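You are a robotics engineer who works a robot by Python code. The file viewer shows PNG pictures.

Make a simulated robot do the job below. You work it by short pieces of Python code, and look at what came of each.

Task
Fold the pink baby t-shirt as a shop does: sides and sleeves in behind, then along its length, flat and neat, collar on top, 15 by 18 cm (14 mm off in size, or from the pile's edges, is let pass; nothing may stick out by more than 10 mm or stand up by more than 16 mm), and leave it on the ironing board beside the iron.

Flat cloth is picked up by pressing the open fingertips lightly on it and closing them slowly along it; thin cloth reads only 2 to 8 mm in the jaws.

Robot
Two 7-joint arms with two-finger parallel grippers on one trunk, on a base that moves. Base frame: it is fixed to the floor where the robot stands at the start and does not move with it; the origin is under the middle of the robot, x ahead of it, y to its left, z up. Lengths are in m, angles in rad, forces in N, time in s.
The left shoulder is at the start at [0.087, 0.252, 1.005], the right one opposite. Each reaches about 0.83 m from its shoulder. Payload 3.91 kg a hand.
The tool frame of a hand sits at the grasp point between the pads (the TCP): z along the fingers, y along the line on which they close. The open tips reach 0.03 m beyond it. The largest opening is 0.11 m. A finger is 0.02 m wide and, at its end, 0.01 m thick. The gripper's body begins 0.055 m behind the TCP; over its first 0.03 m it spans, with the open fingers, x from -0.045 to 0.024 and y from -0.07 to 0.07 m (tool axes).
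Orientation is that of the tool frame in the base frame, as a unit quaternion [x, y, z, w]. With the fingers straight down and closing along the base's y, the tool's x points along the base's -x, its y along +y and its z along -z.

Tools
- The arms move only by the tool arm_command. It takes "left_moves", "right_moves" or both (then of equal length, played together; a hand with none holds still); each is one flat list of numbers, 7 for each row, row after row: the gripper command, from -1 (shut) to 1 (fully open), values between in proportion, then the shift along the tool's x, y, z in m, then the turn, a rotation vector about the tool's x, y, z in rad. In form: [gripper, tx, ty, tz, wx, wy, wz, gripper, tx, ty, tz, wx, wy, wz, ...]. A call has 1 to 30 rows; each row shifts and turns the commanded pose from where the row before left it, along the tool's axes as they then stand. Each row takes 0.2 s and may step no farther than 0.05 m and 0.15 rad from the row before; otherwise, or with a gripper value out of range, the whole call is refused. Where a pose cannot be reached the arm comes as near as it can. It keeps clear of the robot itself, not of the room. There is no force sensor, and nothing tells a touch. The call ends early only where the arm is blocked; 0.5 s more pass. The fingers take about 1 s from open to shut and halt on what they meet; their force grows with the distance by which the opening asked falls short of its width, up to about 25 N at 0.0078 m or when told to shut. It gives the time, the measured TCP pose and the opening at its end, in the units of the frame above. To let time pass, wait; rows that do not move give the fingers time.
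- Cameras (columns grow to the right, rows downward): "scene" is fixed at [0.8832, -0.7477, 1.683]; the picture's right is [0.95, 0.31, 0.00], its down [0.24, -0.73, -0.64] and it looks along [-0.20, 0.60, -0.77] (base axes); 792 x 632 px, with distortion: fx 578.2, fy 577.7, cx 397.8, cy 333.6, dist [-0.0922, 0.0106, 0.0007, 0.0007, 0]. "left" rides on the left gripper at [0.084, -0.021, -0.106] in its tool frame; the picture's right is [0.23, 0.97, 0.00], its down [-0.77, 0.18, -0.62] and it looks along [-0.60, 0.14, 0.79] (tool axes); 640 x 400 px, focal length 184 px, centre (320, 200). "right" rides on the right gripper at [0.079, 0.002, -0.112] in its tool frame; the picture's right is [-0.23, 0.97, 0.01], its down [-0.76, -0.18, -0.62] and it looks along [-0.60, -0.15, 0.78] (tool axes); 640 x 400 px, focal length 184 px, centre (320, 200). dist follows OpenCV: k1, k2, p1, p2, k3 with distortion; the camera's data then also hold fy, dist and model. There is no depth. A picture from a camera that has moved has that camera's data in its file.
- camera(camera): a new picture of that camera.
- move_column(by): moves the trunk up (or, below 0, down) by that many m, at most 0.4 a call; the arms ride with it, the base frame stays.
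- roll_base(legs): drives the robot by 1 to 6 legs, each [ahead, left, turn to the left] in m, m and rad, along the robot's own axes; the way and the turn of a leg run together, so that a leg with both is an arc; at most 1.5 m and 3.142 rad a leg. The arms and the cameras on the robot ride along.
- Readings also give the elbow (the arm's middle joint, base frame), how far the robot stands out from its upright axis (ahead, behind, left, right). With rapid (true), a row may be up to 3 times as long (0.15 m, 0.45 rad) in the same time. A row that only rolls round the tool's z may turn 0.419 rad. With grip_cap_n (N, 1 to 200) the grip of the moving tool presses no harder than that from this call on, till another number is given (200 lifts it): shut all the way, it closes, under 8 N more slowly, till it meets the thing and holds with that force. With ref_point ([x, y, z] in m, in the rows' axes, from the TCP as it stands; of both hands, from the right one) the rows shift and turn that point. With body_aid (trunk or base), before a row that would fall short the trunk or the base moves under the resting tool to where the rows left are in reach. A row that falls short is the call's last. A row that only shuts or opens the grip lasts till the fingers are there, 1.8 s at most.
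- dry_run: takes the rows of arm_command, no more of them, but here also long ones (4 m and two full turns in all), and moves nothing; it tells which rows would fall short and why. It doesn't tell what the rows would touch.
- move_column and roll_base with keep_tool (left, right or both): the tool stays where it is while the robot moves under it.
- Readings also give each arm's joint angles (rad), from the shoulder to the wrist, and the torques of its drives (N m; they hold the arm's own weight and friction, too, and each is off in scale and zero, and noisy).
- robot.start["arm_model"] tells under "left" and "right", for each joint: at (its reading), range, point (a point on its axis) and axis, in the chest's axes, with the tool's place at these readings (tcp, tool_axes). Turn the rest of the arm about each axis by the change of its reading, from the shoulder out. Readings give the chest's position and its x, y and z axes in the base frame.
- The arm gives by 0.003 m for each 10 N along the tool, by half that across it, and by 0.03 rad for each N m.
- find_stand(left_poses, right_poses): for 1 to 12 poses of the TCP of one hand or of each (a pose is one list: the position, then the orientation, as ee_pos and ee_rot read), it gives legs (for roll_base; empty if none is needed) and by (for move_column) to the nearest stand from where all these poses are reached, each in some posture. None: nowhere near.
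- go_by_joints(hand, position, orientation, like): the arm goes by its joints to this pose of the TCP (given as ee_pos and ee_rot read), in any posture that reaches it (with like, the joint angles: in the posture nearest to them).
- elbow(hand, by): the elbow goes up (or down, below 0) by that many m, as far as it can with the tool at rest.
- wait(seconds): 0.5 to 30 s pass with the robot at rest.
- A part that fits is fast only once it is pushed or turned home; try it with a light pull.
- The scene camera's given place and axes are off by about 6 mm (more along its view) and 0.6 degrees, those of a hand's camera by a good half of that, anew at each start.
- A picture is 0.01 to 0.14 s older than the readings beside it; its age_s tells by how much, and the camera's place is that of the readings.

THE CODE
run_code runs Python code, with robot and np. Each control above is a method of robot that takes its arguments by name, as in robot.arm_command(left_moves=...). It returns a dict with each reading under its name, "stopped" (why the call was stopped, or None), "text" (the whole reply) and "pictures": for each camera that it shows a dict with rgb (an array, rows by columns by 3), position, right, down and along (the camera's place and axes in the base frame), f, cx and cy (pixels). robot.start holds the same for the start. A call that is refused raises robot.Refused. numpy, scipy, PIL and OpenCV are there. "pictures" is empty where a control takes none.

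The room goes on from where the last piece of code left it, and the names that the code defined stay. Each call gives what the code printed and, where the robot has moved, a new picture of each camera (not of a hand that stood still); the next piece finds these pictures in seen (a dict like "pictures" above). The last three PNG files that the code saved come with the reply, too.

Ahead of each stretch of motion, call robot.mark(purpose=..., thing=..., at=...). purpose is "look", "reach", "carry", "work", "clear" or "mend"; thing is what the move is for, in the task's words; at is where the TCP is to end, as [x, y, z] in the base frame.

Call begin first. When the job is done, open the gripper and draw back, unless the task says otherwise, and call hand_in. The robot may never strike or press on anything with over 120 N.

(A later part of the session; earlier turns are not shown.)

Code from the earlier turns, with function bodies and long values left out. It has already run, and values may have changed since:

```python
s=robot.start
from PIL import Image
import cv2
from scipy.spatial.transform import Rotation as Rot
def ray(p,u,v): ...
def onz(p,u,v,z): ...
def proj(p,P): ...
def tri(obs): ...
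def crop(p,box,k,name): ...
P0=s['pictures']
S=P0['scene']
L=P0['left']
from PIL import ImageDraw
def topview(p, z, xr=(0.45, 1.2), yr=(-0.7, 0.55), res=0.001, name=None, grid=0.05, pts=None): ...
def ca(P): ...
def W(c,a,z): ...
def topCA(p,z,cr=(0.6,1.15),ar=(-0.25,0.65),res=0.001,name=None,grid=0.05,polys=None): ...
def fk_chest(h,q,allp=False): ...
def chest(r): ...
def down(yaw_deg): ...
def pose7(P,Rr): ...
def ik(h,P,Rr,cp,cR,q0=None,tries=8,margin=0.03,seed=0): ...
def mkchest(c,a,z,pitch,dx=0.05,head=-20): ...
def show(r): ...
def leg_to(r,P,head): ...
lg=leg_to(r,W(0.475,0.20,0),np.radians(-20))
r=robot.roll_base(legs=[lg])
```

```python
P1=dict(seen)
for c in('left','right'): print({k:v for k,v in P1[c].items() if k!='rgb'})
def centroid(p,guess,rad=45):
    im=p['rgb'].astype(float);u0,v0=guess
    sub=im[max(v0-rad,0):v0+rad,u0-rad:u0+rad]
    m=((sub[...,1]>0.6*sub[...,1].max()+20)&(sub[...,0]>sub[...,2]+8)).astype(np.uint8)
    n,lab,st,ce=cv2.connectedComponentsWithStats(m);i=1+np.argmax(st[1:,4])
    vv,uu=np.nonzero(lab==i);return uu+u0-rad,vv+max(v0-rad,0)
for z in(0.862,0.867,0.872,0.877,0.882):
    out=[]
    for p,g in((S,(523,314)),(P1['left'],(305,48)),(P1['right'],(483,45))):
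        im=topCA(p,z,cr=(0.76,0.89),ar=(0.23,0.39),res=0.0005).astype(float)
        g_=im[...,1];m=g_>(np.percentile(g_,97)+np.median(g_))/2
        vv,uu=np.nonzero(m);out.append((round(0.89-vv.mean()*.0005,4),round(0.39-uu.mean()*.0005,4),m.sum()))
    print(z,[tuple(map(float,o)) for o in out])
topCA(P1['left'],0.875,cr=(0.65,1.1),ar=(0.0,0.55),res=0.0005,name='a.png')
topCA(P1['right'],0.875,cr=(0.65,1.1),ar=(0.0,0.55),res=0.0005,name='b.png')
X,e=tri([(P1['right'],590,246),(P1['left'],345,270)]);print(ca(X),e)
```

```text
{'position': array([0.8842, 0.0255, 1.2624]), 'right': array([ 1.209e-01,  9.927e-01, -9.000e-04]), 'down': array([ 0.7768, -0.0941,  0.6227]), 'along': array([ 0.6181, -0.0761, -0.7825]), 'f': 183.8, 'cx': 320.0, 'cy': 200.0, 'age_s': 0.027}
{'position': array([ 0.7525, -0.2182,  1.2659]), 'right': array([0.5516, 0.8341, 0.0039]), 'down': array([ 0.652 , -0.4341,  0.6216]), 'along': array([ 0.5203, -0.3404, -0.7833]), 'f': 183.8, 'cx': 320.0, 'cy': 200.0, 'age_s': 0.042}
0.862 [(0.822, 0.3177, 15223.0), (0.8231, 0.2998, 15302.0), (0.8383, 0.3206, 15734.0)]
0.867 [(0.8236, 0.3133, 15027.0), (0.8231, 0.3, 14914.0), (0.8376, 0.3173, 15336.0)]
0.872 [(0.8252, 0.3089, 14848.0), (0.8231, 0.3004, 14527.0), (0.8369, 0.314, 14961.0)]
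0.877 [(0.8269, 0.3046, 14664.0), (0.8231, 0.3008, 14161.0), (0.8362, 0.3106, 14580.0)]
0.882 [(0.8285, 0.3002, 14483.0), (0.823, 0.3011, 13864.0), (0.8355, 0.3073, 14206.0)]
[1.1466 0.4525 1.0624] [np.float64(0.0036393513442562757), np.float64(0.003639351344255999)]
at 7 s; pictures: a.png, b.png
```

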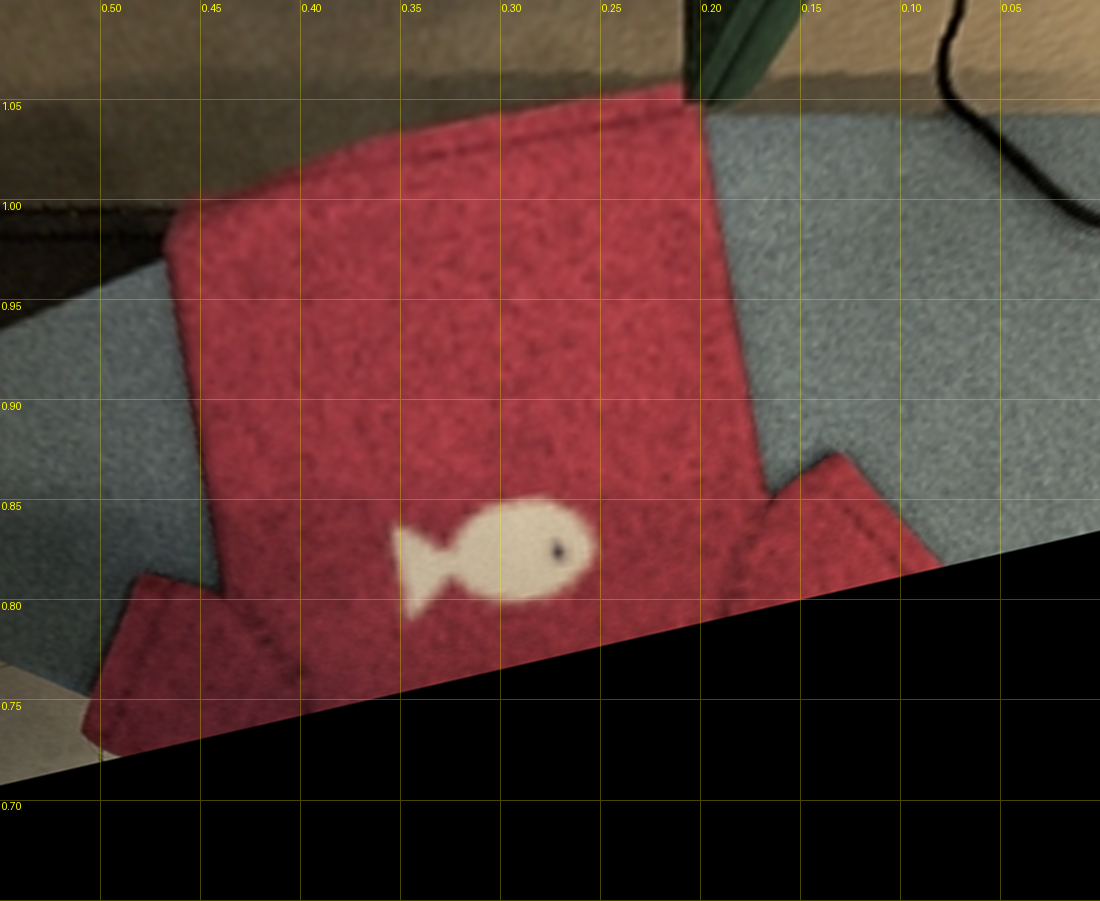

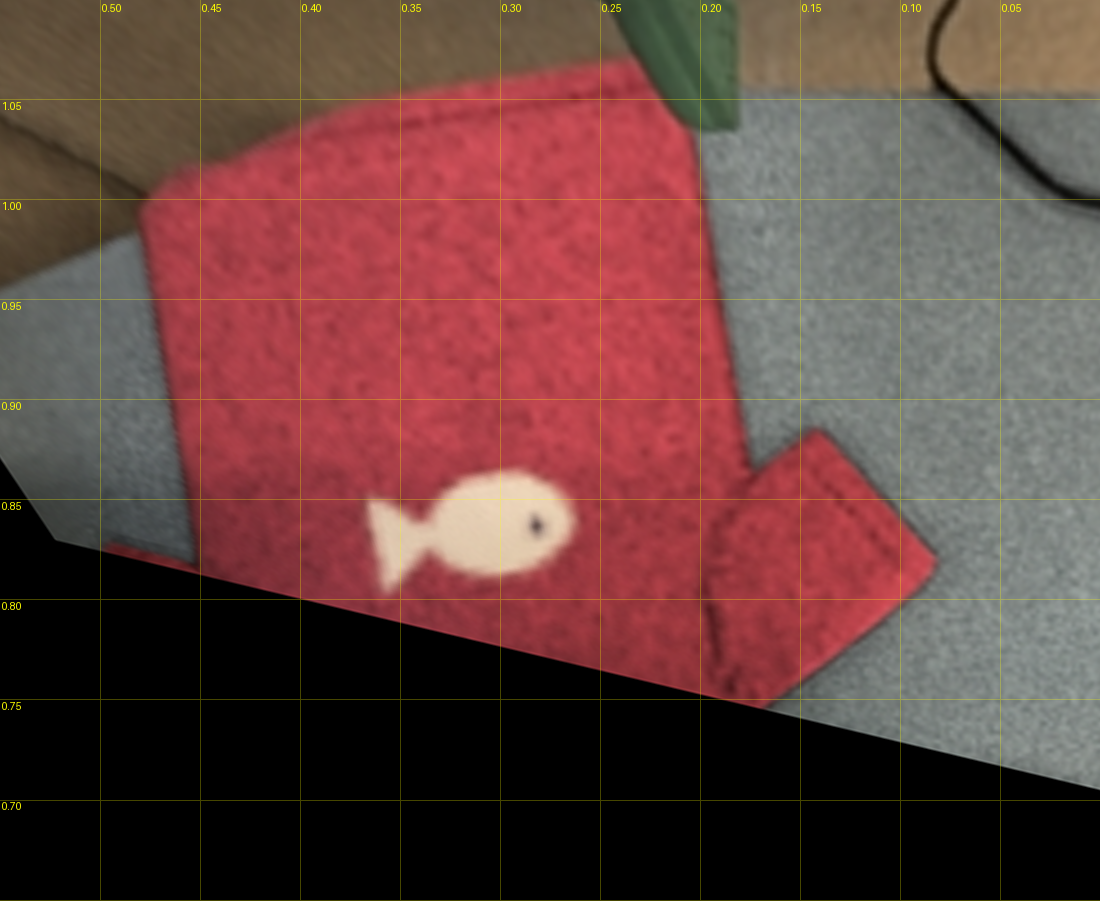

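```python
def getpose(r,h): return np.array(r[h+'_ee_pos'],float),Rot.from_quat(r[h+'_ee_rot'])
def overlay(p,r,h,box,k,name,extra=None):
    P,Rr=getpose(r,h);w=r[h+'_width']/2
    I=Image.fromarray(p['rgb']).crop(box).resize(((box[2]-box[0])*k,(box[3]-box[1])*k),Image.BICUBIC);d=ImageDraw.Draw(I)
    def ln(pts,col):
        uv=(proj(p,np.array(pts))+0.5-[box[0],box[1]])*k;d.line([tuple(x) for x in uv],fill=col)
    for sg in(1,-1):
        ln(P+Rr.apply([[.01,sg*w,0],[.01,sg*w,.03],[-.01,sg*w,.03],[-.01,sg*(w+.01),.03],[.01,sg*(w+.01),.03],[.01,sg*w,.03]]),(255,255,0))
    for e in extra or []: ln(e,(0,255,255))
    I.save(name)
overlay(P1['left'],r,'left',(170,130,470,290),4,'a.png')
overlay(P1['right'],r,'right',(190,130,490,290),4,'b.png')
for h in('left','right'):
    P,Rr=getpose(r,h);p=P1[h];print(h,Rr.inv().apply(p['position']-P),Rr.inv().apply(p['along']))
```

```text
left [ 0.08446297 -0.01735997 -0.09041404] [-0.6018582   0.14099784  0.78614972]
right [ 0.08997011  0.0107992  -0.10169236] [-0.60012408 -0.14432899  0.78686935]
at 7 s; pictures: a.png, b.png
```

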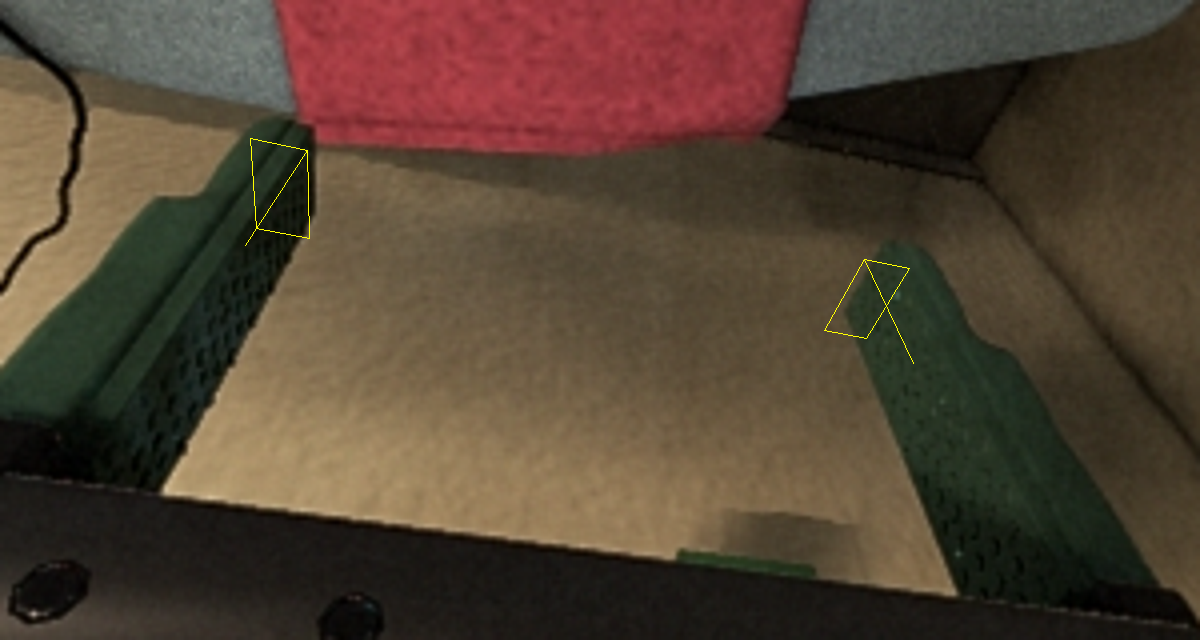

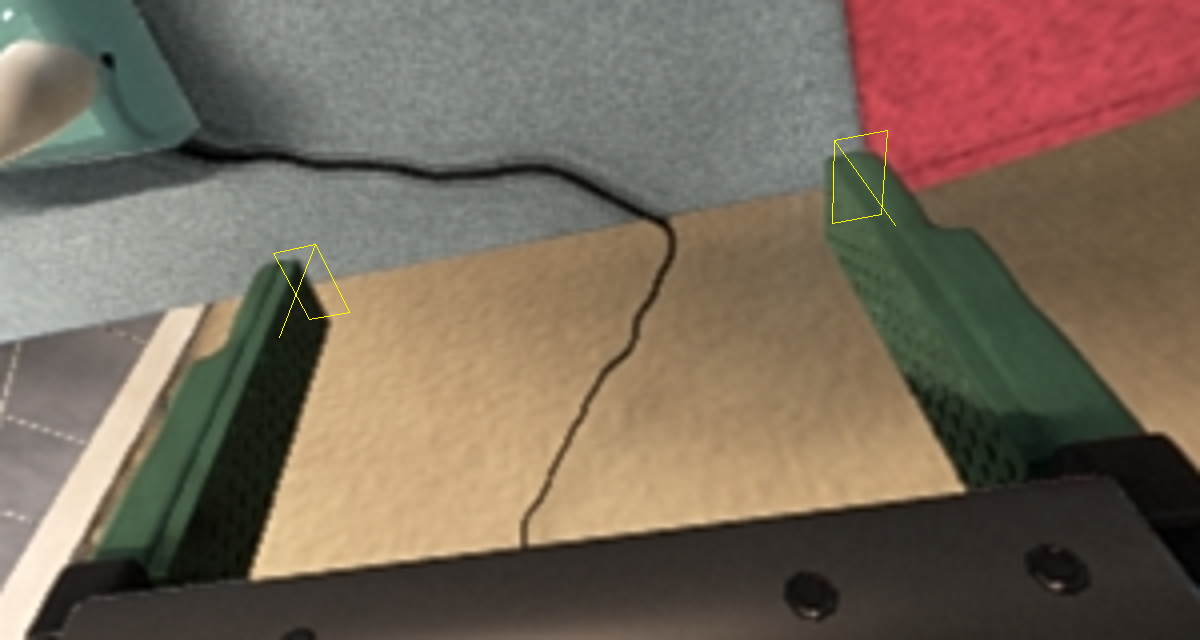

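```python
for h in('left','right'):
    q=robot.camera(camera=h);print(q['text']);p=q['pictures'][h];print({k:v for k,v in p.items() if k!='rgb'})
    if h+'_ee_pos' in q:
        P,Rr=getpose(q,h);print(h,Rr.inv().apply(p['position']-P))
```

```text
taken
{'position': array([0.8842, 0.0255, 1.2624]), 'right': array([ 1.209e-01,  9.927e-01, -9.000e-04]), 'down': array([ 0.7768, -0.0941,  0.6227]), 'along': array([ 0.6181, -0.0761, -0.7825]), 'f': 183.8, 'cx': 320.0, 'cy': 200.0, 'age_s': 0.027}
taken
{'position': array([ 0.7525, -0.2182,  1.2659]), 'right': array([0.5516, 0.8341, 0.0039]), 'down': array([ 0.652 , -0.4341,  0.6216]), 'along': array([ 0.5203, -0.3404, -0.7833]), 'f': 183.8, 'cx': 320.0, 'cy': 200.0, 'age_s': 0.042}
at 7 s; pictures: none, as the robot has not moved
```

```python
r=robot.wait(seconds=0.5);print(r['text'])
for h in('left','right'):
    q=robot.camera(camera=h);p=q['pictures'][h];print({k:v for k,v in p.items() if k!='rgb'})
    P,Rr=getpose(r,h);print(h,Rr.inv().apply(p['position']-P))
```

```text
t: 7.9
left_ee_pos: [0.9698, 0.0127, 1.1729]
left_ee_rot: [0.174, 0.985, -0.002, 0.004]
left_width: 0.11
left_joint angles: [2.307, 0.609, -1.785, 1.813, -1.182, 1.541, -1.984]
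left_joint torques: [17.03, -1.52, 6.81, -1.61, 0.12, 0.06, 0.05]
left_elbow: [0.921, 0.319, 1.359]
right_ee_pos: [0.8338, -0.2591, 1.1651]
right_ee_rot: [0.175, 0.984, 0.002, 0.004]
right_width: 0.11
right_joint angles: [2.309, 0.675, -1.766, 1.96, -1.187, 1.529, -1.901]
right_joint torques: [15.97, -1.24, 7.64, -3.18, 0.0, 0.03, -0.04]
right_elbow: [0.6173, -0.4811, 1.354]
trunk travel left (down, up): [-0.483, 0.031]
robot x, y, heading: [0.507, 0.0244, -0.349]
stands out: [0.49, 0.28, 0.49, 0.51]
chest position: [0.5154, 0.0219, 1.2349]
chest axes: [[0.9087, -0.3333, -0.2512], [0.3444, 0.9388, 0.0], [0.2358, -0.0865, 0.9679]]
{'position': array([0.8839, 0.0256, 1.2627]), 'right': array([ 0.1208,  0.9927, -0.0011]), 'down': array([ 0.7764, -0.0939,  0.6231]), 'along': array([ 0.6185, -0.0762, -0.7821]), 'f': 183.8, 'cx': 320.0, 'cy': 200.0, 'age_s': 0.038}
left [ 0.08434817 -0.01754035 -0.09048194]
{'position': array([ 0.7521, -0.2181,  1.2662]), 'right': array([0.5517, 0.834 , 0.0042]), 'down': array([ 0.6516, -0.4342,  0.6221]), 'along': array([ 0.5207, -0.3405, -0.783 ]), 'f': 183.8, 'cx': 320.0, 'cy': 200.0, 'age_s': 0.021}
right [ 0.09009846  0.01085859 -0.10169296]
at 8 s; pictures: scene
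```

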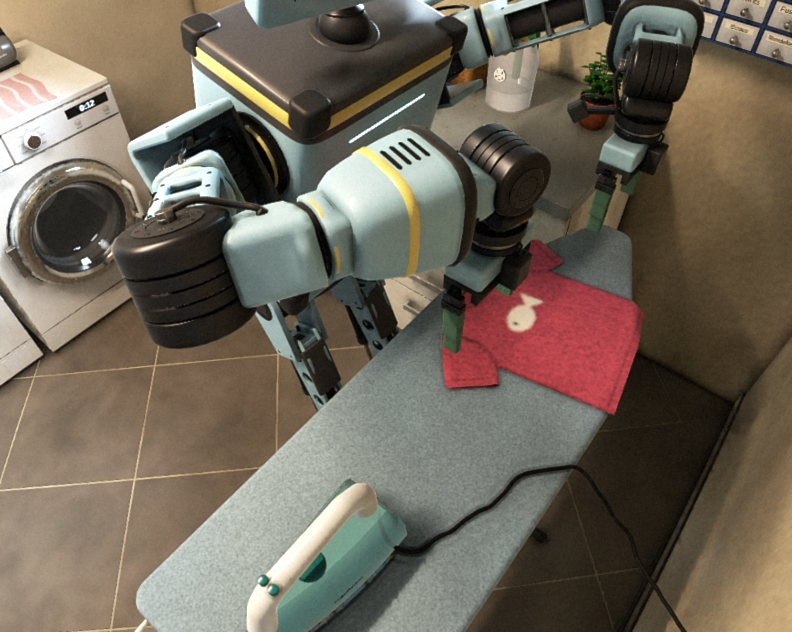

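```python
MOUNT={}
for h in('left','right'):
    P,Rr=getpose(s,h);p=P0[h]
    MOUNT[h]={k:Rr.inv().apply(np.array(p[k])-(P if k=='position' else 0)) for k in('position','right','down','along')}
    print(h,MOUNT[h])
def handcam(p,r,h):
    P,Rr=getpose(r,h);q=dict(p)
    for k in('position','right','down','along'): q[k]=Rr.apply(MOUNT[h][k])+(P if k=='position' else 0)
    return q
L1=handcam(P1['left'],r,'left');R1=handcam(P1['right'],r,'right')
overlay(L1,r,'left',(170,130,470,290),3,'a1.png');overlay(R1,r,'right',(190,130,490,290),3,'a2.png')
def vcat(names,out,horiz=False):
    ims=[Image.open(n) for n in names]
    if horiz:
        I=Image.new('RGB',(sum(i.size[0] for i in ims),max(i.size[1] for i in ims)));x=0
        for i in ims:I.paste(i,(x,0));x+=i.size[0]
    else:
        I=Image.new('RGB',(max(i.size[0] for i in ims),sum(i.size[1] for i in ims)));y=0
        for i in ims:I.paste(i,(0,y));y+=i.size[1]
    I.save(out)
vcat(['a1.png','a2.png'],'a.png')
overlay(seen['scene'],r,'left',(560,150,680,260),6,'a1.png');overlay(seen['scene'],r,'right',(420,260,540,370),6,'a2.png');vcat(['a1.png','a2.png'],'b.png',True)
for z in(0.867,0.872,0.877,0.882,0.887,0.892):
    out=[]
    for p in(S,L1,R1):
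        im=topCA(p,z,cr=(0.76,0.89),ar=(0.23,0.39),res=0.0005).astype(float)
        g_=im[...,1];m=g_>(np.percentile(g_,97)+np.median(g_))/2
        vv,uu=np.nonzero(m);out.append((round(0.89-vv.mean()*.0005,4),round(0.39-uu.mean()*.0005,4),m.sum()))
    print(z,[tuple(map(float,o)) for o in out])
```

```text
left {'position': array([ 0.08455905, -0.02161024, -0.10543683]), 'right': array([2.26218569e-01, 9.74004642e-01, 4.42321081e-04]), 'down': array([-0.76546981,  0.17805755, -0.61835348]), 'along': array([-0.60233054,  0.13956737,  0.78596615])}
right {'position': array([ 0.07903393,  0.00163273, -0.11166607]), 'right': array([-0.23133983,  0.97284474,  0.0070749 ]), 'down': array([-0.76290092, -0.17689079, -0.62187606]), 'along': array([-0.60370186, -0.14924364,  0.78316163])}
0.867 [(0.8236, 0.3133, 15027.0), (0.8237, 0.2936, 16089.0), (0.8517, 0.3117, 16153.0)]
0.872 [(0.8252, 0.3089, 14848.0), (0.8237, 0.2939, 15716.0), (0.851, 0.3084, 15752.0)]
0.877 [(0.8269, 0.3046, 14664.0), (0.8237, 0.2943, 15332.0), (0.8503, 0.3052, 15361.0)]
0.882 [(0.8285, 0.3002, 14483.0), (0.8236, 0.2946, 15000.0), (0.8496, 0.3018, 14975.0)]
0.887 [(0.8301, 0.2958, 14295.0), (0.8236, 0.2951, 14640.0), (0.8488, 0.2986, 14603.0)]
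0.892 [(0.8317, 0.2915, 14130.0), (0.8236, 0.2954, 14256.0), (0.8481, 0.2953, 14227.0)]
at 8 s; pictures: a1.png, a2.png, b.png
```

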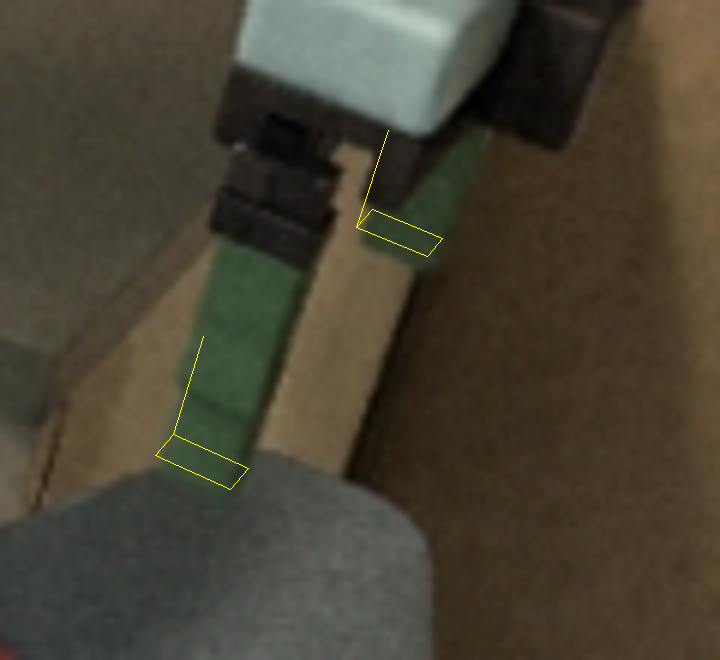

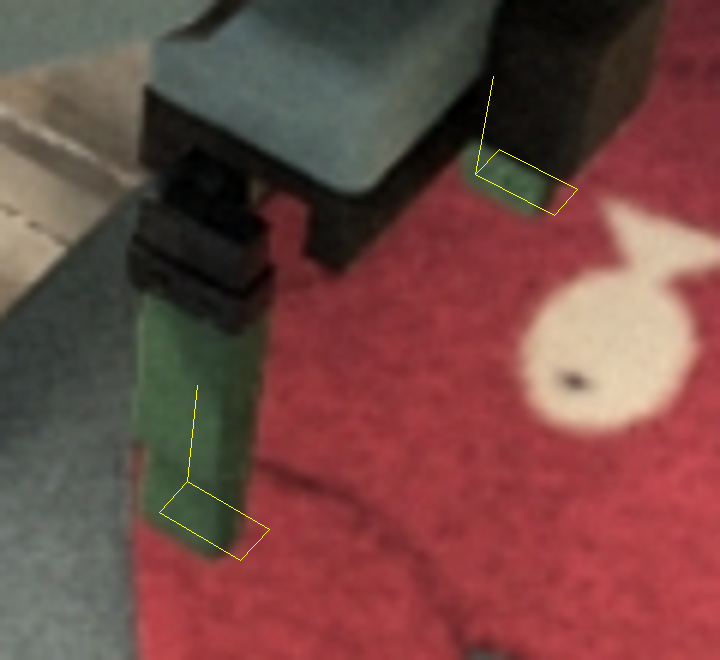

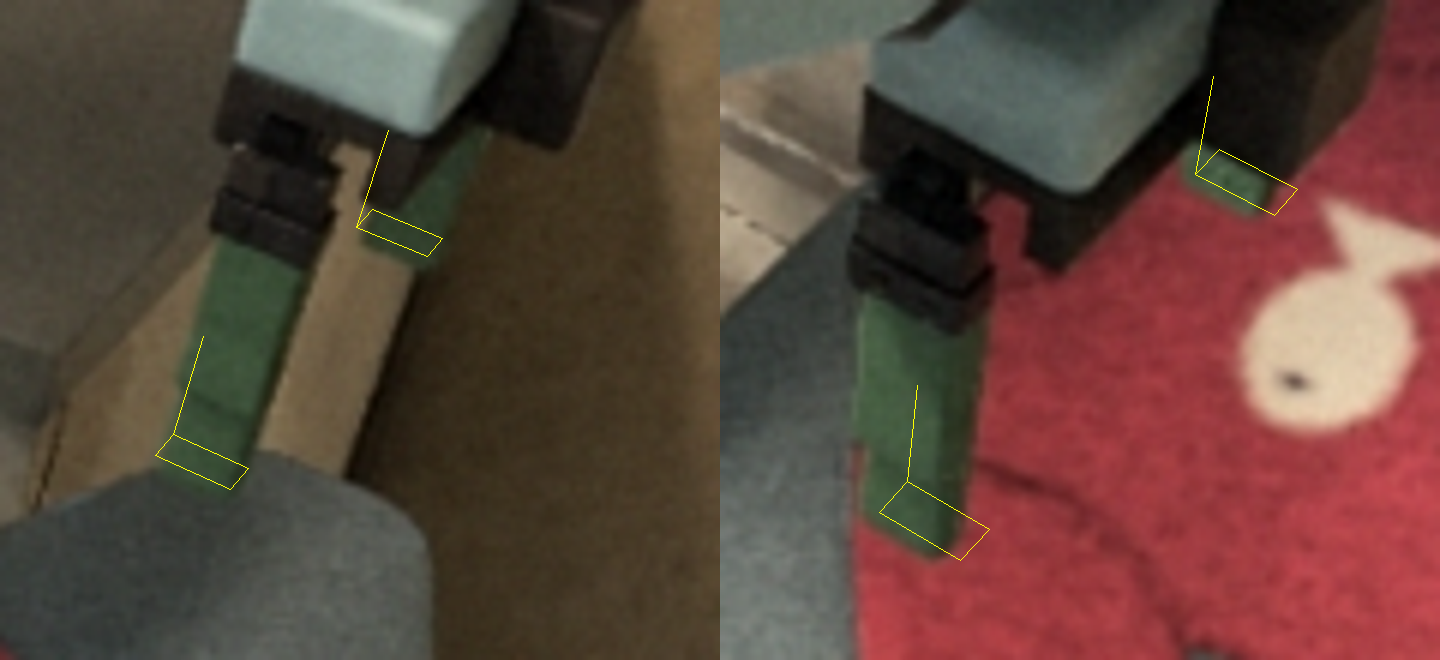

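View /workdir/runs/start0/a.png

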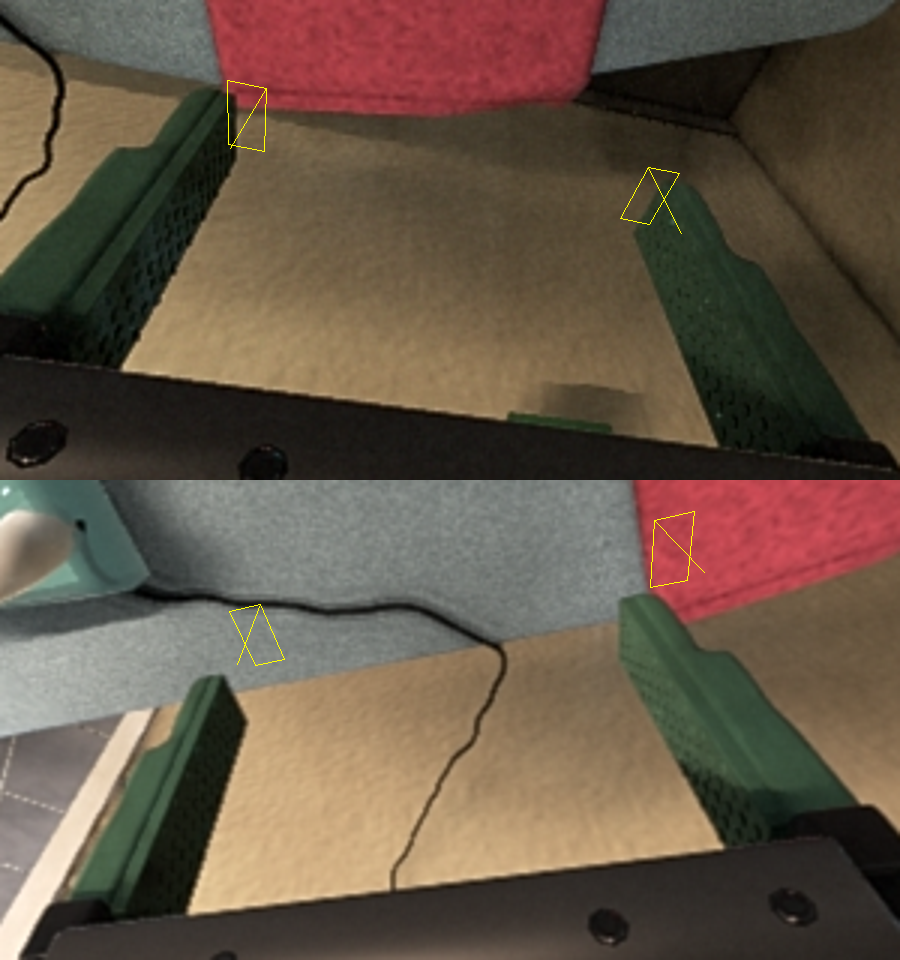

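```python
ql=robot.camera(camera='left')['pictures']['left'];qr=robot.camera(camera='right')['pictures']['right']
for h,q in(('left',ql),('right',qr)):
    overlay(P0[h],s,h,(190,130,470,230),4,'a1.png');overlay(P1[h],r,h,(190,130,470,230),4,'a2.png');overlay(q,r,h,(190,130,470,230),4,'a3.png')
    vcat(['a1.png','a2.png','a3.png'],h+'.png')
import os
for f in('a1.png','a2.png','a3.png'):os.remove(f)
print(os.listdir('.'))
```

```text
['now.json', '.link', '.new', 'a.png', '.mark', 'c.png', '.shown', 'printed.txt', 'left.png', 'pics', 'b.png', 'right.png']
at 8 s; pictures: left.png, right.png
```

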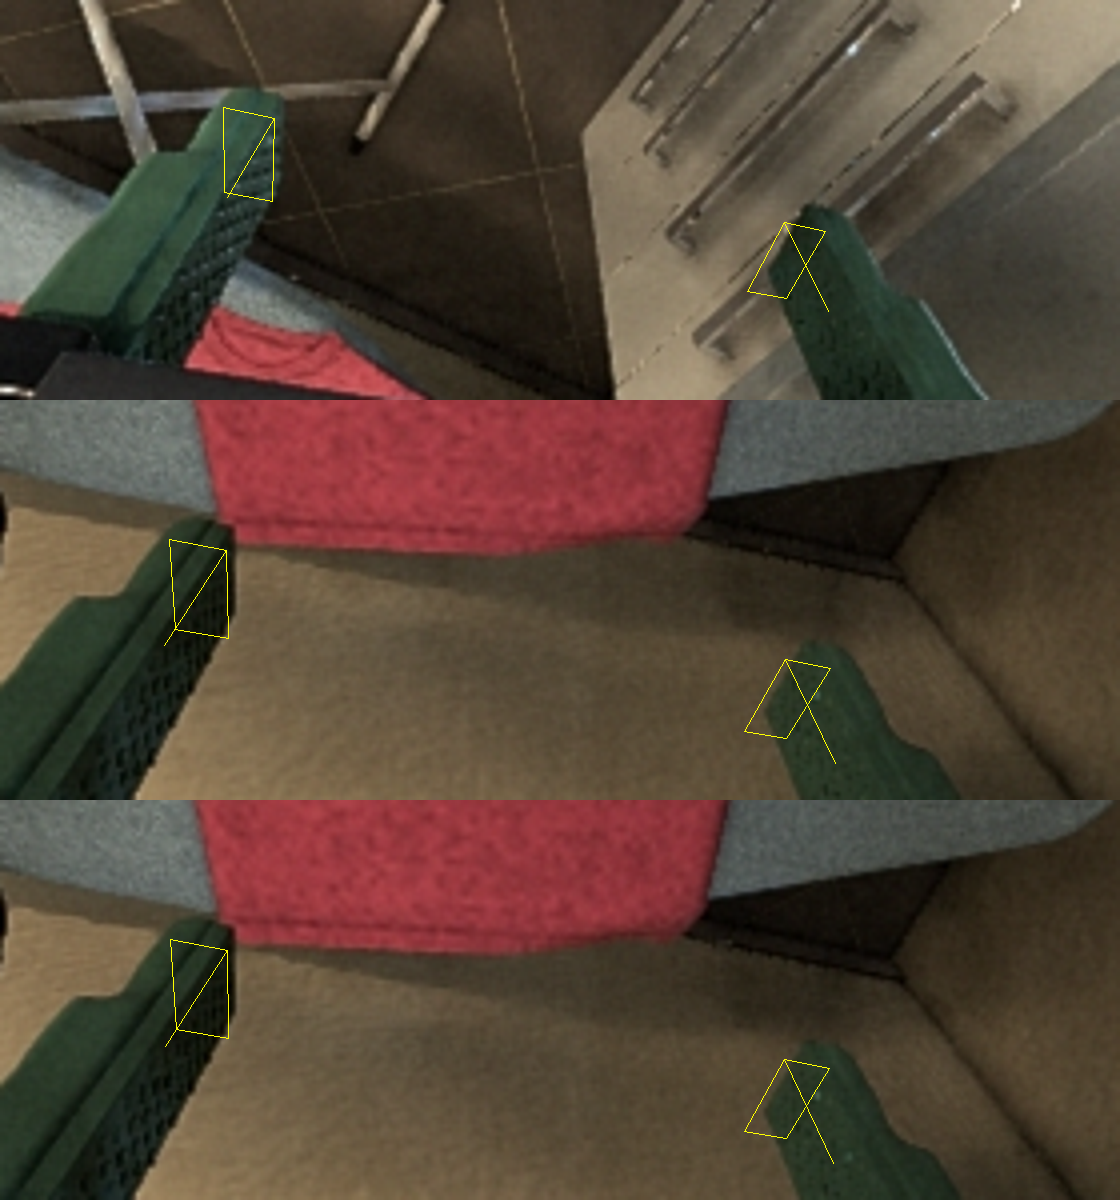

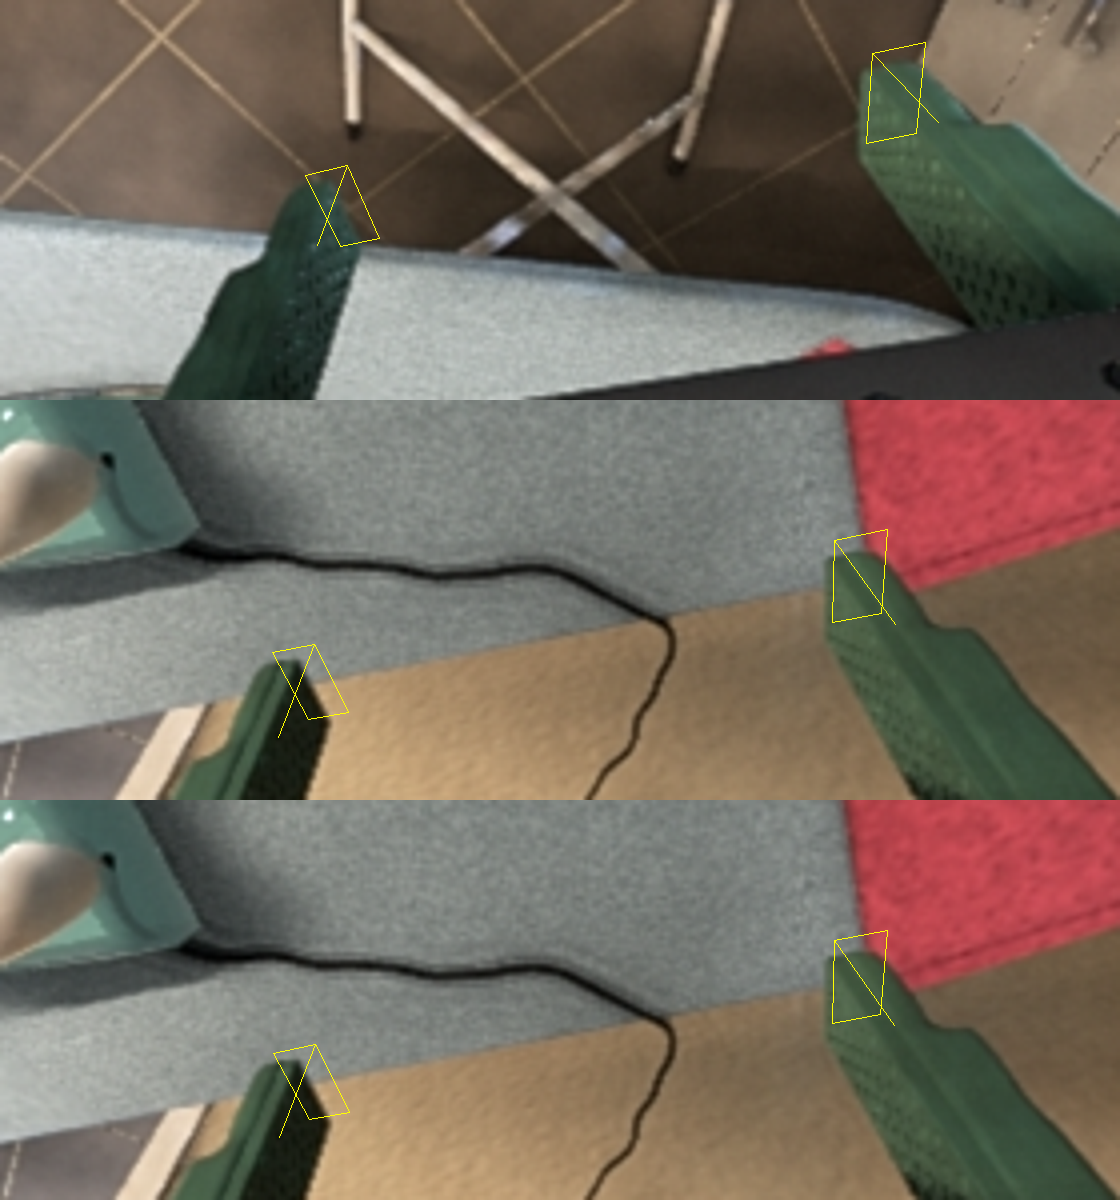

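```python
CORR={'left':(-0.003,0.0038),'right':(0.003,-0.0025)}
def fixcam(p,h):
    q=dict(p);q['position']=np.array(p['position'])+CORR[h][0]*np.array(p['right'])+CORR[h][1]*np.array(p['down']);return q
def ori(psi,tilt=0.0,tdir=0.0):
    """fingers down with yaw psi (deg, board frame), then leaned by tilt so the fingers point toward heading tdir"""
    R0=down(psi-20)
    d=np.radians(tdir-20);ax=np.array([np.sin(d),-np.cos(d),0])
    return Rot.from_rotvec(ax*np.radians(tilt))*R0
def gcmd(w): return float(np.clip(w/0.055-1,-1,1))
CMD={h:[*getpose(r,h),0.11] for h in('left','right')}
def mkrows(h,seq):
    P,Rr,_=CMD[h];rows=[]
    for (Pn,Rn,w) in seq:
        t=Rr.inv().apply(np.array(Pn)-P);wv=(Rr.inv()*Rn).as_rotvec()
        rows+= [gcmd(w),*map(float,t),*map(float,wv)];P,Rr=np.array(Pn),Rn
    return rows
LAST=[r]
def play(left=None,right=None,dry=False,**kw):
    seqs={h:q for h,q in(('left',left),('right',right)) if q is not None}
    n=len(next(iter(seqs.values())))
    if dry:
        assert n<=30
        out=robot.dry_run(**{h+'_moves':mkrows(h,q) for h,q in seqs.items()});print(out['text']);return out
    for i in range(0,n,30):
        out=robot.arm_command(**{h+'_moves':mkrows(h,q[i:i+30]) for h,q in seqs.items()},**kw)
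        LAST[0]=out
        for h,q in seqs.items(): e=q[i:i+30][-1];CMD[h]=[np.array(e[0]),e[1],e[2]]
        if out['stopped']:
            print('STOPPED',out['stopped'])
            for h in seqs: CMD[h][0],CMD[h][1]=getpose(out,h)
            break
    return out
def st(o=None):
    o=o or LAST[0]
    for h in('left','right'):
        P,Rr=getpose(o,h)
        print(h,'ca',ca(P),'err mm',(ca(P-CMD[h][0])*1000).round(1),'rot err',(np.degrees((Rr*CMD[h][1].inv()).as_rotvec())).round(1),'w',o[h+'_width'],'\n   q',o[h+'_joint angles'],'tau',o[h+'_joint torques'],'elb',ca(o[h+'_elbow']))
    print('t',o['t'],'chest',ca(o['chest position']))
from scipy.interpolate import PchipInterpolator
def path(keys,n,ease=True):
    """keys: rows [u, c,a,z, psi,tilt,tdir, w]; returns n poses"""
    K=np.array(keys,float);f=PchipInterpolator(K[:,0],K[:,1:],axis=0)
    u=np.arange(1,n+1)/n
    if ease: u=0.5*u+0.5*(0.5-0.5*np.cos(np.pi*u))
    V=f(K[0,0]+u*(K[-1,0]-K[0,0]))
    return [(W(*v[:3]),ori(*v[3:6]),v[6]) for v in V]
def steps(h,seq):
    a=np.array(mkrows(h,seq)).reshape(-1,7);return np.linalg.norm(a[:,1:4],axis=1).max().round(4),np.linalg.norm(a[:,4:],axis=1).max().round(3)
l0=ca(CMD['left'][0]);r0=ca(CMD['right'][0])
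sl=path([[0,*l0,0,0,0,0.11],[1,1.022,0.216,0.955,10,0,0,0.042]],26)
sr=path([[0,*r0,0,0,0,0.11],[1,0.816,0.098,0.955,-170,0,0,0.046]],26)
print(steps('left',sl),steps('right',sr))
o=play(sl,sr,dry=True)
```

```text
(np.float64(0.0137), np.float64(0.01)) (np.float64(0.0111), np.float64(0.146))
every row is in reach
at 8 s; pictures: scene
```

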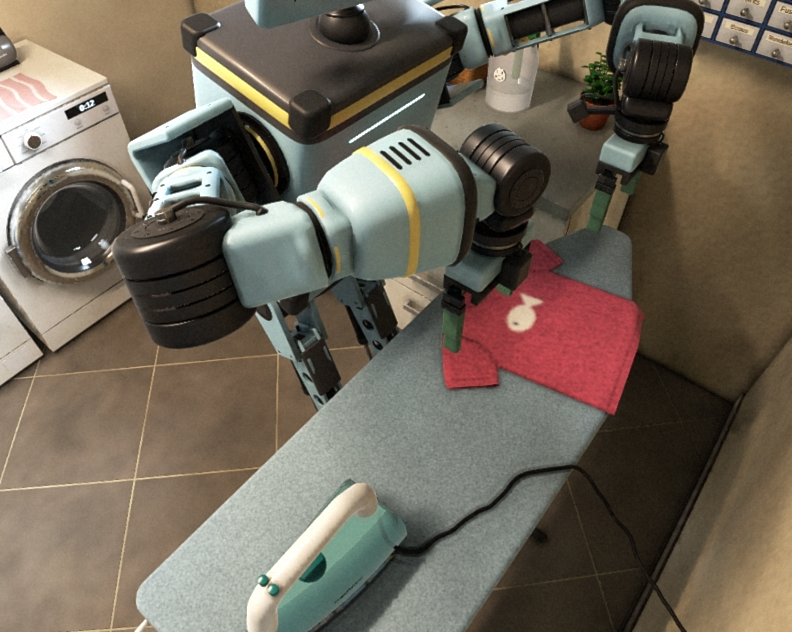

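```python
def setw(seq,w0,w1,k): return [(P,Rr,w0 if i<k else w1) for i,(P,Rr,w) in enumerate(seq)]
robot.mark(purpose='reach',thing='pink baby t-shirt (sleeve and hem corner of one side)',at=list(W(0.816,0.098,0.905)))
o=play(setw(sl,0.11,0.042,12),setw(sr,0.11,0.046,12));st()
def cams():
    return {c:(fixcam(robot.camera(camera=c)['pictures'][c],c) if c!='scene' else robot.camera(camera=c)['pictures'][c]) for c in('scene','left','right')}
P2=cams()
for h in('left','right'):
    P,Rr=getpose(o,h);print(h,Rr.inv().apply(P2[h]['position']-P))
overlay(P2['left'],o,'left',(180,40,460,230),4,'a.png');overlay(P2['right'],o,'right',(200,40,480,230),4,'b.png')
```

```text
left ca [1.0219 0.2159 0.9547] err mm [-0.1 -0.1 -0.3] rot err [-0.1  0.   0.1] w 0.0418 
   q [1.847, 0.072, -1.922, 1.075, -1.377, 1.274, -1.995] tau [21.6, -1.13, 5.98, -0.61, 0.16, 0.03, 0.04] elb [0.8302 0.444  1.2281]
right ca [0.8159 0.0982 0.955 ] err mm [-0.1  0.2  0. ] rot err [-0.1  0.2 -0.2] w 0.046 
   q [2.136, 0.394, -2.196, 2.119, -1.564, 1.002, 1.457] tau [15.56, 0.33, 6.31, -0.12, -0.03, -0.01, -0.02] elb [ 0.8011 -0.1607  1.3108]
t 13.5 chest [0.4765 0.1972 1.2352]
left [ 0.07849915 -0.01476783 -0.07963235]
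right [ 0.10150877  0.02132284 -0.09068665]
at 13 s; pictures: scene, right, left, a.png, b.png
```

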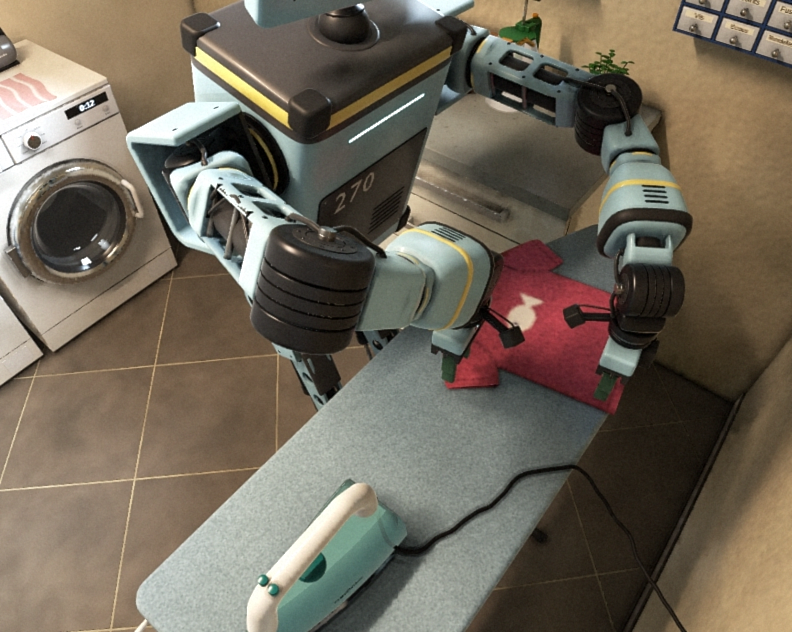

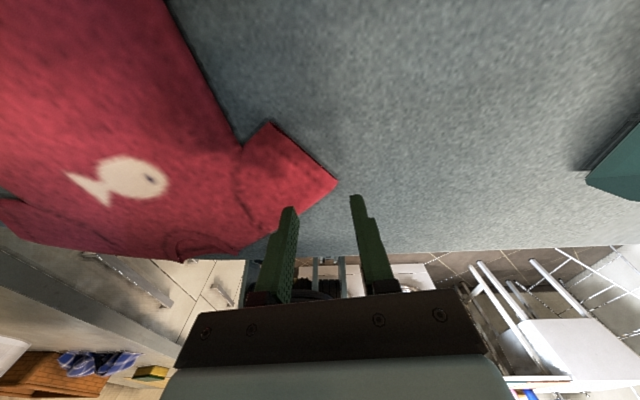

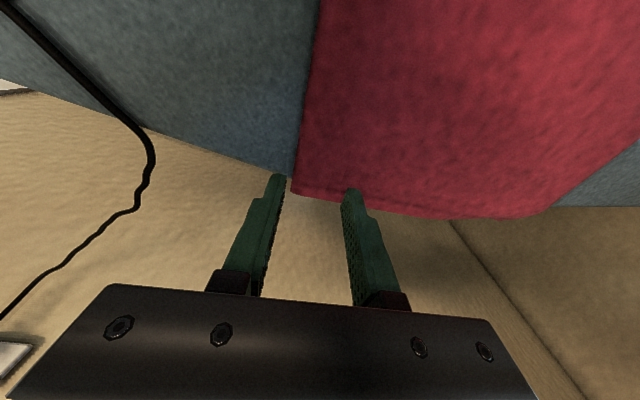

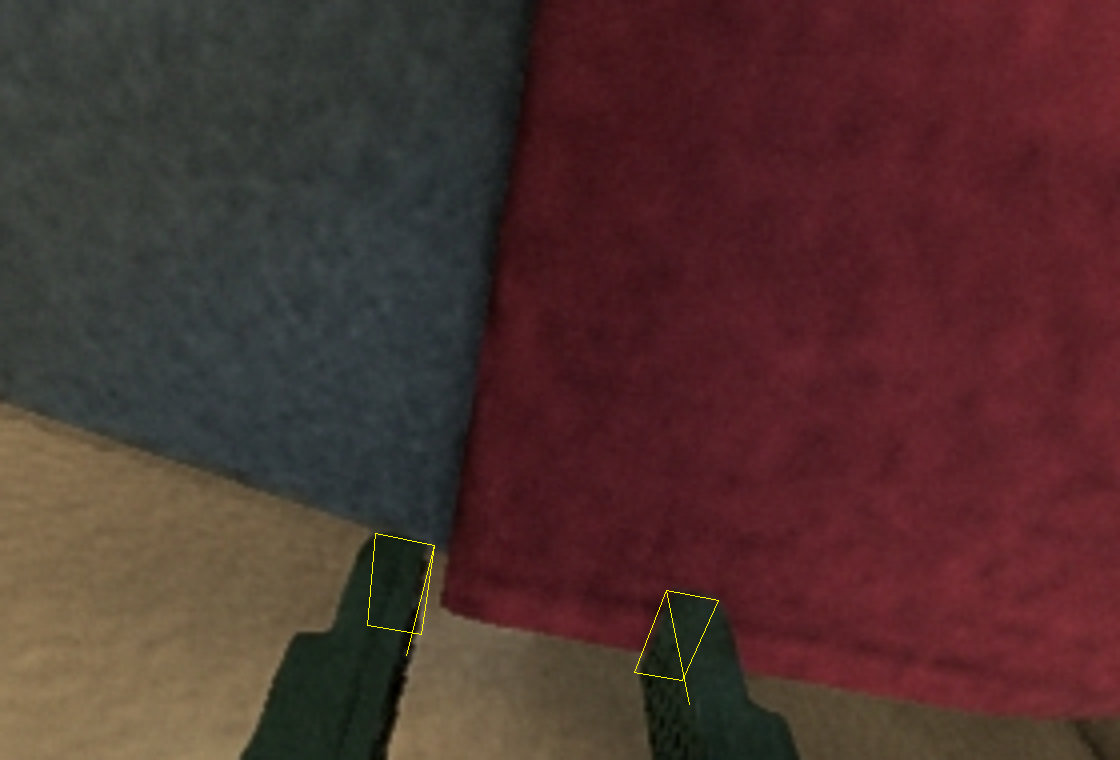

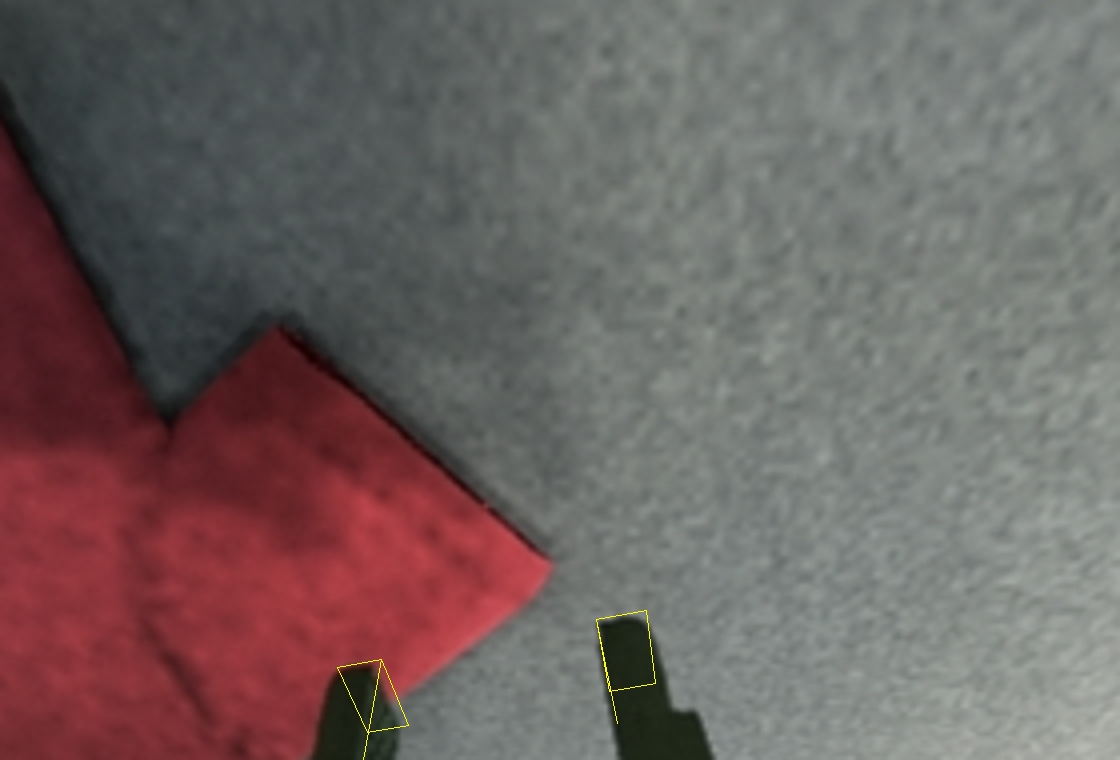

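```python
L1=fixcam(P1['left'],'left');R1=fixcam(P1['right'],'right')
def bp(u,v,box,k): return (box[0]+u/k-.5,box[1]+v/k-.5)
for z in(0.87,0.875,0.88,0.885):
    print(z,'slv out',ca(onz(P2['right'],*bp(552,567,(200,40),4),z)),'slv in',ca(onz(P2['right'],*bp(278,328,(200,40),4),z)),'pit',ca(onz(P2['right'],*bp(170,428,(200,40),4),z)),'hem',ca(onz(P2['left'],*bp(441,603,(180,40),4),z)))
    out=[]
    for p in(S,L1,R1,P2['right']):
        im=topCA(p,z,cr=(0.77,0.88),ar=(0.24,0.39),res=0.0005).astype(float)
        g_=im[...,1];m=g_>(np.percentile(g_,90)+np.median(g_))/2
        vv,uu=np.nonzero(m);out.append((round(0.88-vv.mean()*.0005,4),round(0.39-uu.mean()*.0005,4),m.sum()))
    print('   ',[tuple(map(float,o_)) for o_ in out])
def tips(h,P=None,Rr=None,w=None):
    P=CMD[h][0] if P is None else P;Rr=CMD[h][1] if Rr is None else Rr;w=(CMD[h][2] if w is None else w)/2
    return [[ca(P+Rr.apply([x,sg*y,0.03])) for x,y in((.01,w),(-.01,w),(-.01,w+.01),(.01,w+.01),(.01,w))] for sg in(1,-1)]
topCA(P2['right'],0.878,cr=(0.72,0.92),ar=(0.03,0.23),res=0.00033,name='a1.png',grid=0.02,polys=tips('right'))
topCA(P2['left'],0.878,cr=(0.90,1.10),ar=(0.12,0.32),res=0.00033,name='a2.png',grid=0.02,polys=tips('left'))
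vcat(['a2.png','a1.png'],'a.png',True);os.remove('a1.png');os.remove('a2.png')
```

```text
0.87 slv out [0.8075 0.0823 0.87  ] slv in [0.8756 0.1442 0.87  ] pit [0.854  0.1763 0.87  ] hem [1.0668 0.2035 0.87  ]
    [(0.8246, 0.3107, 14963.0), (0.8266, 0.2979, 15066.0), (0.8357, 0.3177, 15172.0), (0.823, 0.3231, 16032.0)]
0.875 slv out [0.8107 0.0827 0.875 ] slv in [0.8768 0.1428 0.875 ] pit [0.8559 0.174  0.875 ] hem [1.0632 0.203  0.875 ]
    [(0.8262, 0.3064, 14788.0), (0.8266, 0.2983, 14666.0), (0.835, 0.3143, 14786.0), (0.8258, 0.3167, 15205.0)]
0.88 slv out [0.8139 0.083  0.88  ] slv in [0.8781 0.1414 0.88  ] pit [0.8578 0.1717 0.88  ] hem [1.0595 0.2025 0.88  ]
    [(0.8278, 0.3019, 14597.0), (0.8266, 0.2986, 14309.0), (0.8343, 0.311, 14417.0), (0.8285, 0.3101, 14383.0)]
0.885 slv out [0.8171 0.0834 0.885 ] slv in [0.8793 0.1399 0.885 ] pit [0.8596 0.1694 0.885 ] hem [1.0559 0.2021 0.885 ]
    [(0.8294, 0.2976, 14438.0), (0.8266, 0.2989, 14011.0), (0.8336, 0.3077, 14107.0), (0.8313, 0.3036, 13536.0)]
at 13 s; pictures: a.png
```

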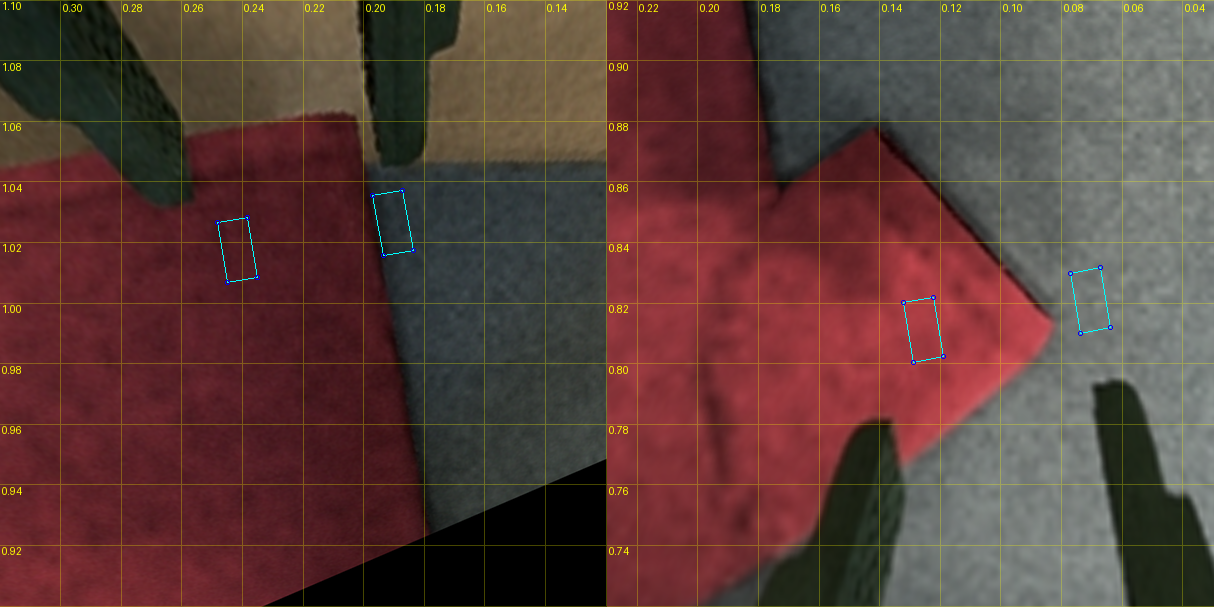

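```python
def line(h,P,Rr=None,w=None,n=5,ease=True):
    P0_,R0_,w0=CMD[h];Rr=R0_ if Rr is None else Rr;w=w0 if w is None else w
    u=np.arange(1,n+1)/n
    if ease:u=0.5*u+0.5*(0.5-0.5*np.cos(np.pi*u))
    rv=(Rr*R0_.inv()).as_rotvec()
    return [(P0_+(np.array(P)-P0_)*x,Rot.from_rotvec(rv*x)*R0_,w) for x in u]
def jac(h,o):
    cp,cR=chest(o);q=np.array(o[h+'_joint angles']);J=np.zeros((3,7));p0=fk_chest(h,q)[0]
    for i in range(7):
        d=q.copy();d[i]+=1e-5;J[:,i]=cR@(fk_chest(h,d)[0]-p0)/1e-5
    return J
def brief(o):
    print(' | '.join('%s z %.4f dz %.1f tau %s'%(h[0],o[h+'_ee_pos'][2],(o[h+'_ee_pos'][2]-CMD[h][0][2])*1000,o[h+'_joint torques'][:6]) for h in('left','right')))
o=play(line('left',W(1.024,0.2145,0.912),n=4),line('right',W(0.814,0.101,0.912),n=4));brief(o)
print(jac('left',o)[2].round(2),jac('right',o)[2].round(2))
for z in(0.909,0.906):
    o=play(line('left',W(1.024,0.2145,z),n=1),line('right',W(0.814,0.101,z),n=1));brief(o)
```

```text
l z 0.9158 dz 3.8 tau [17.57, -1.18, 3.63, -0.37, 0.14, -0.32] | r z 0.9120 dz 0.0 tau [15.65, -0.08, 6.24, -0.45, -0.06, -0.02]
[ 0.53 -0.01  0.25 -0.06 -0.   -0.   -0.  ] [0.32 0.04 0.25 0.01 0.   0.   0.  ]
l z 0.9156 dz 6.6 tau [13.92, -1.57, 2.47, -0.1, -0.1, -0.65] | r z 0.9110 dz 2.0 tau [13.56, -0.89, 5.28, 0.46, 0.17, -0.19]
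l z 0.9153 dz 9.3 tau [10.76, -1.54, 1.0, 0.98, 0.14, -0.99] | r z 0.9102 dz 4.2 tau [12.36, -0.05, 4.33, 1.07, 0.25, -0.3]
at 16 s; pictures: scene, right, left
```

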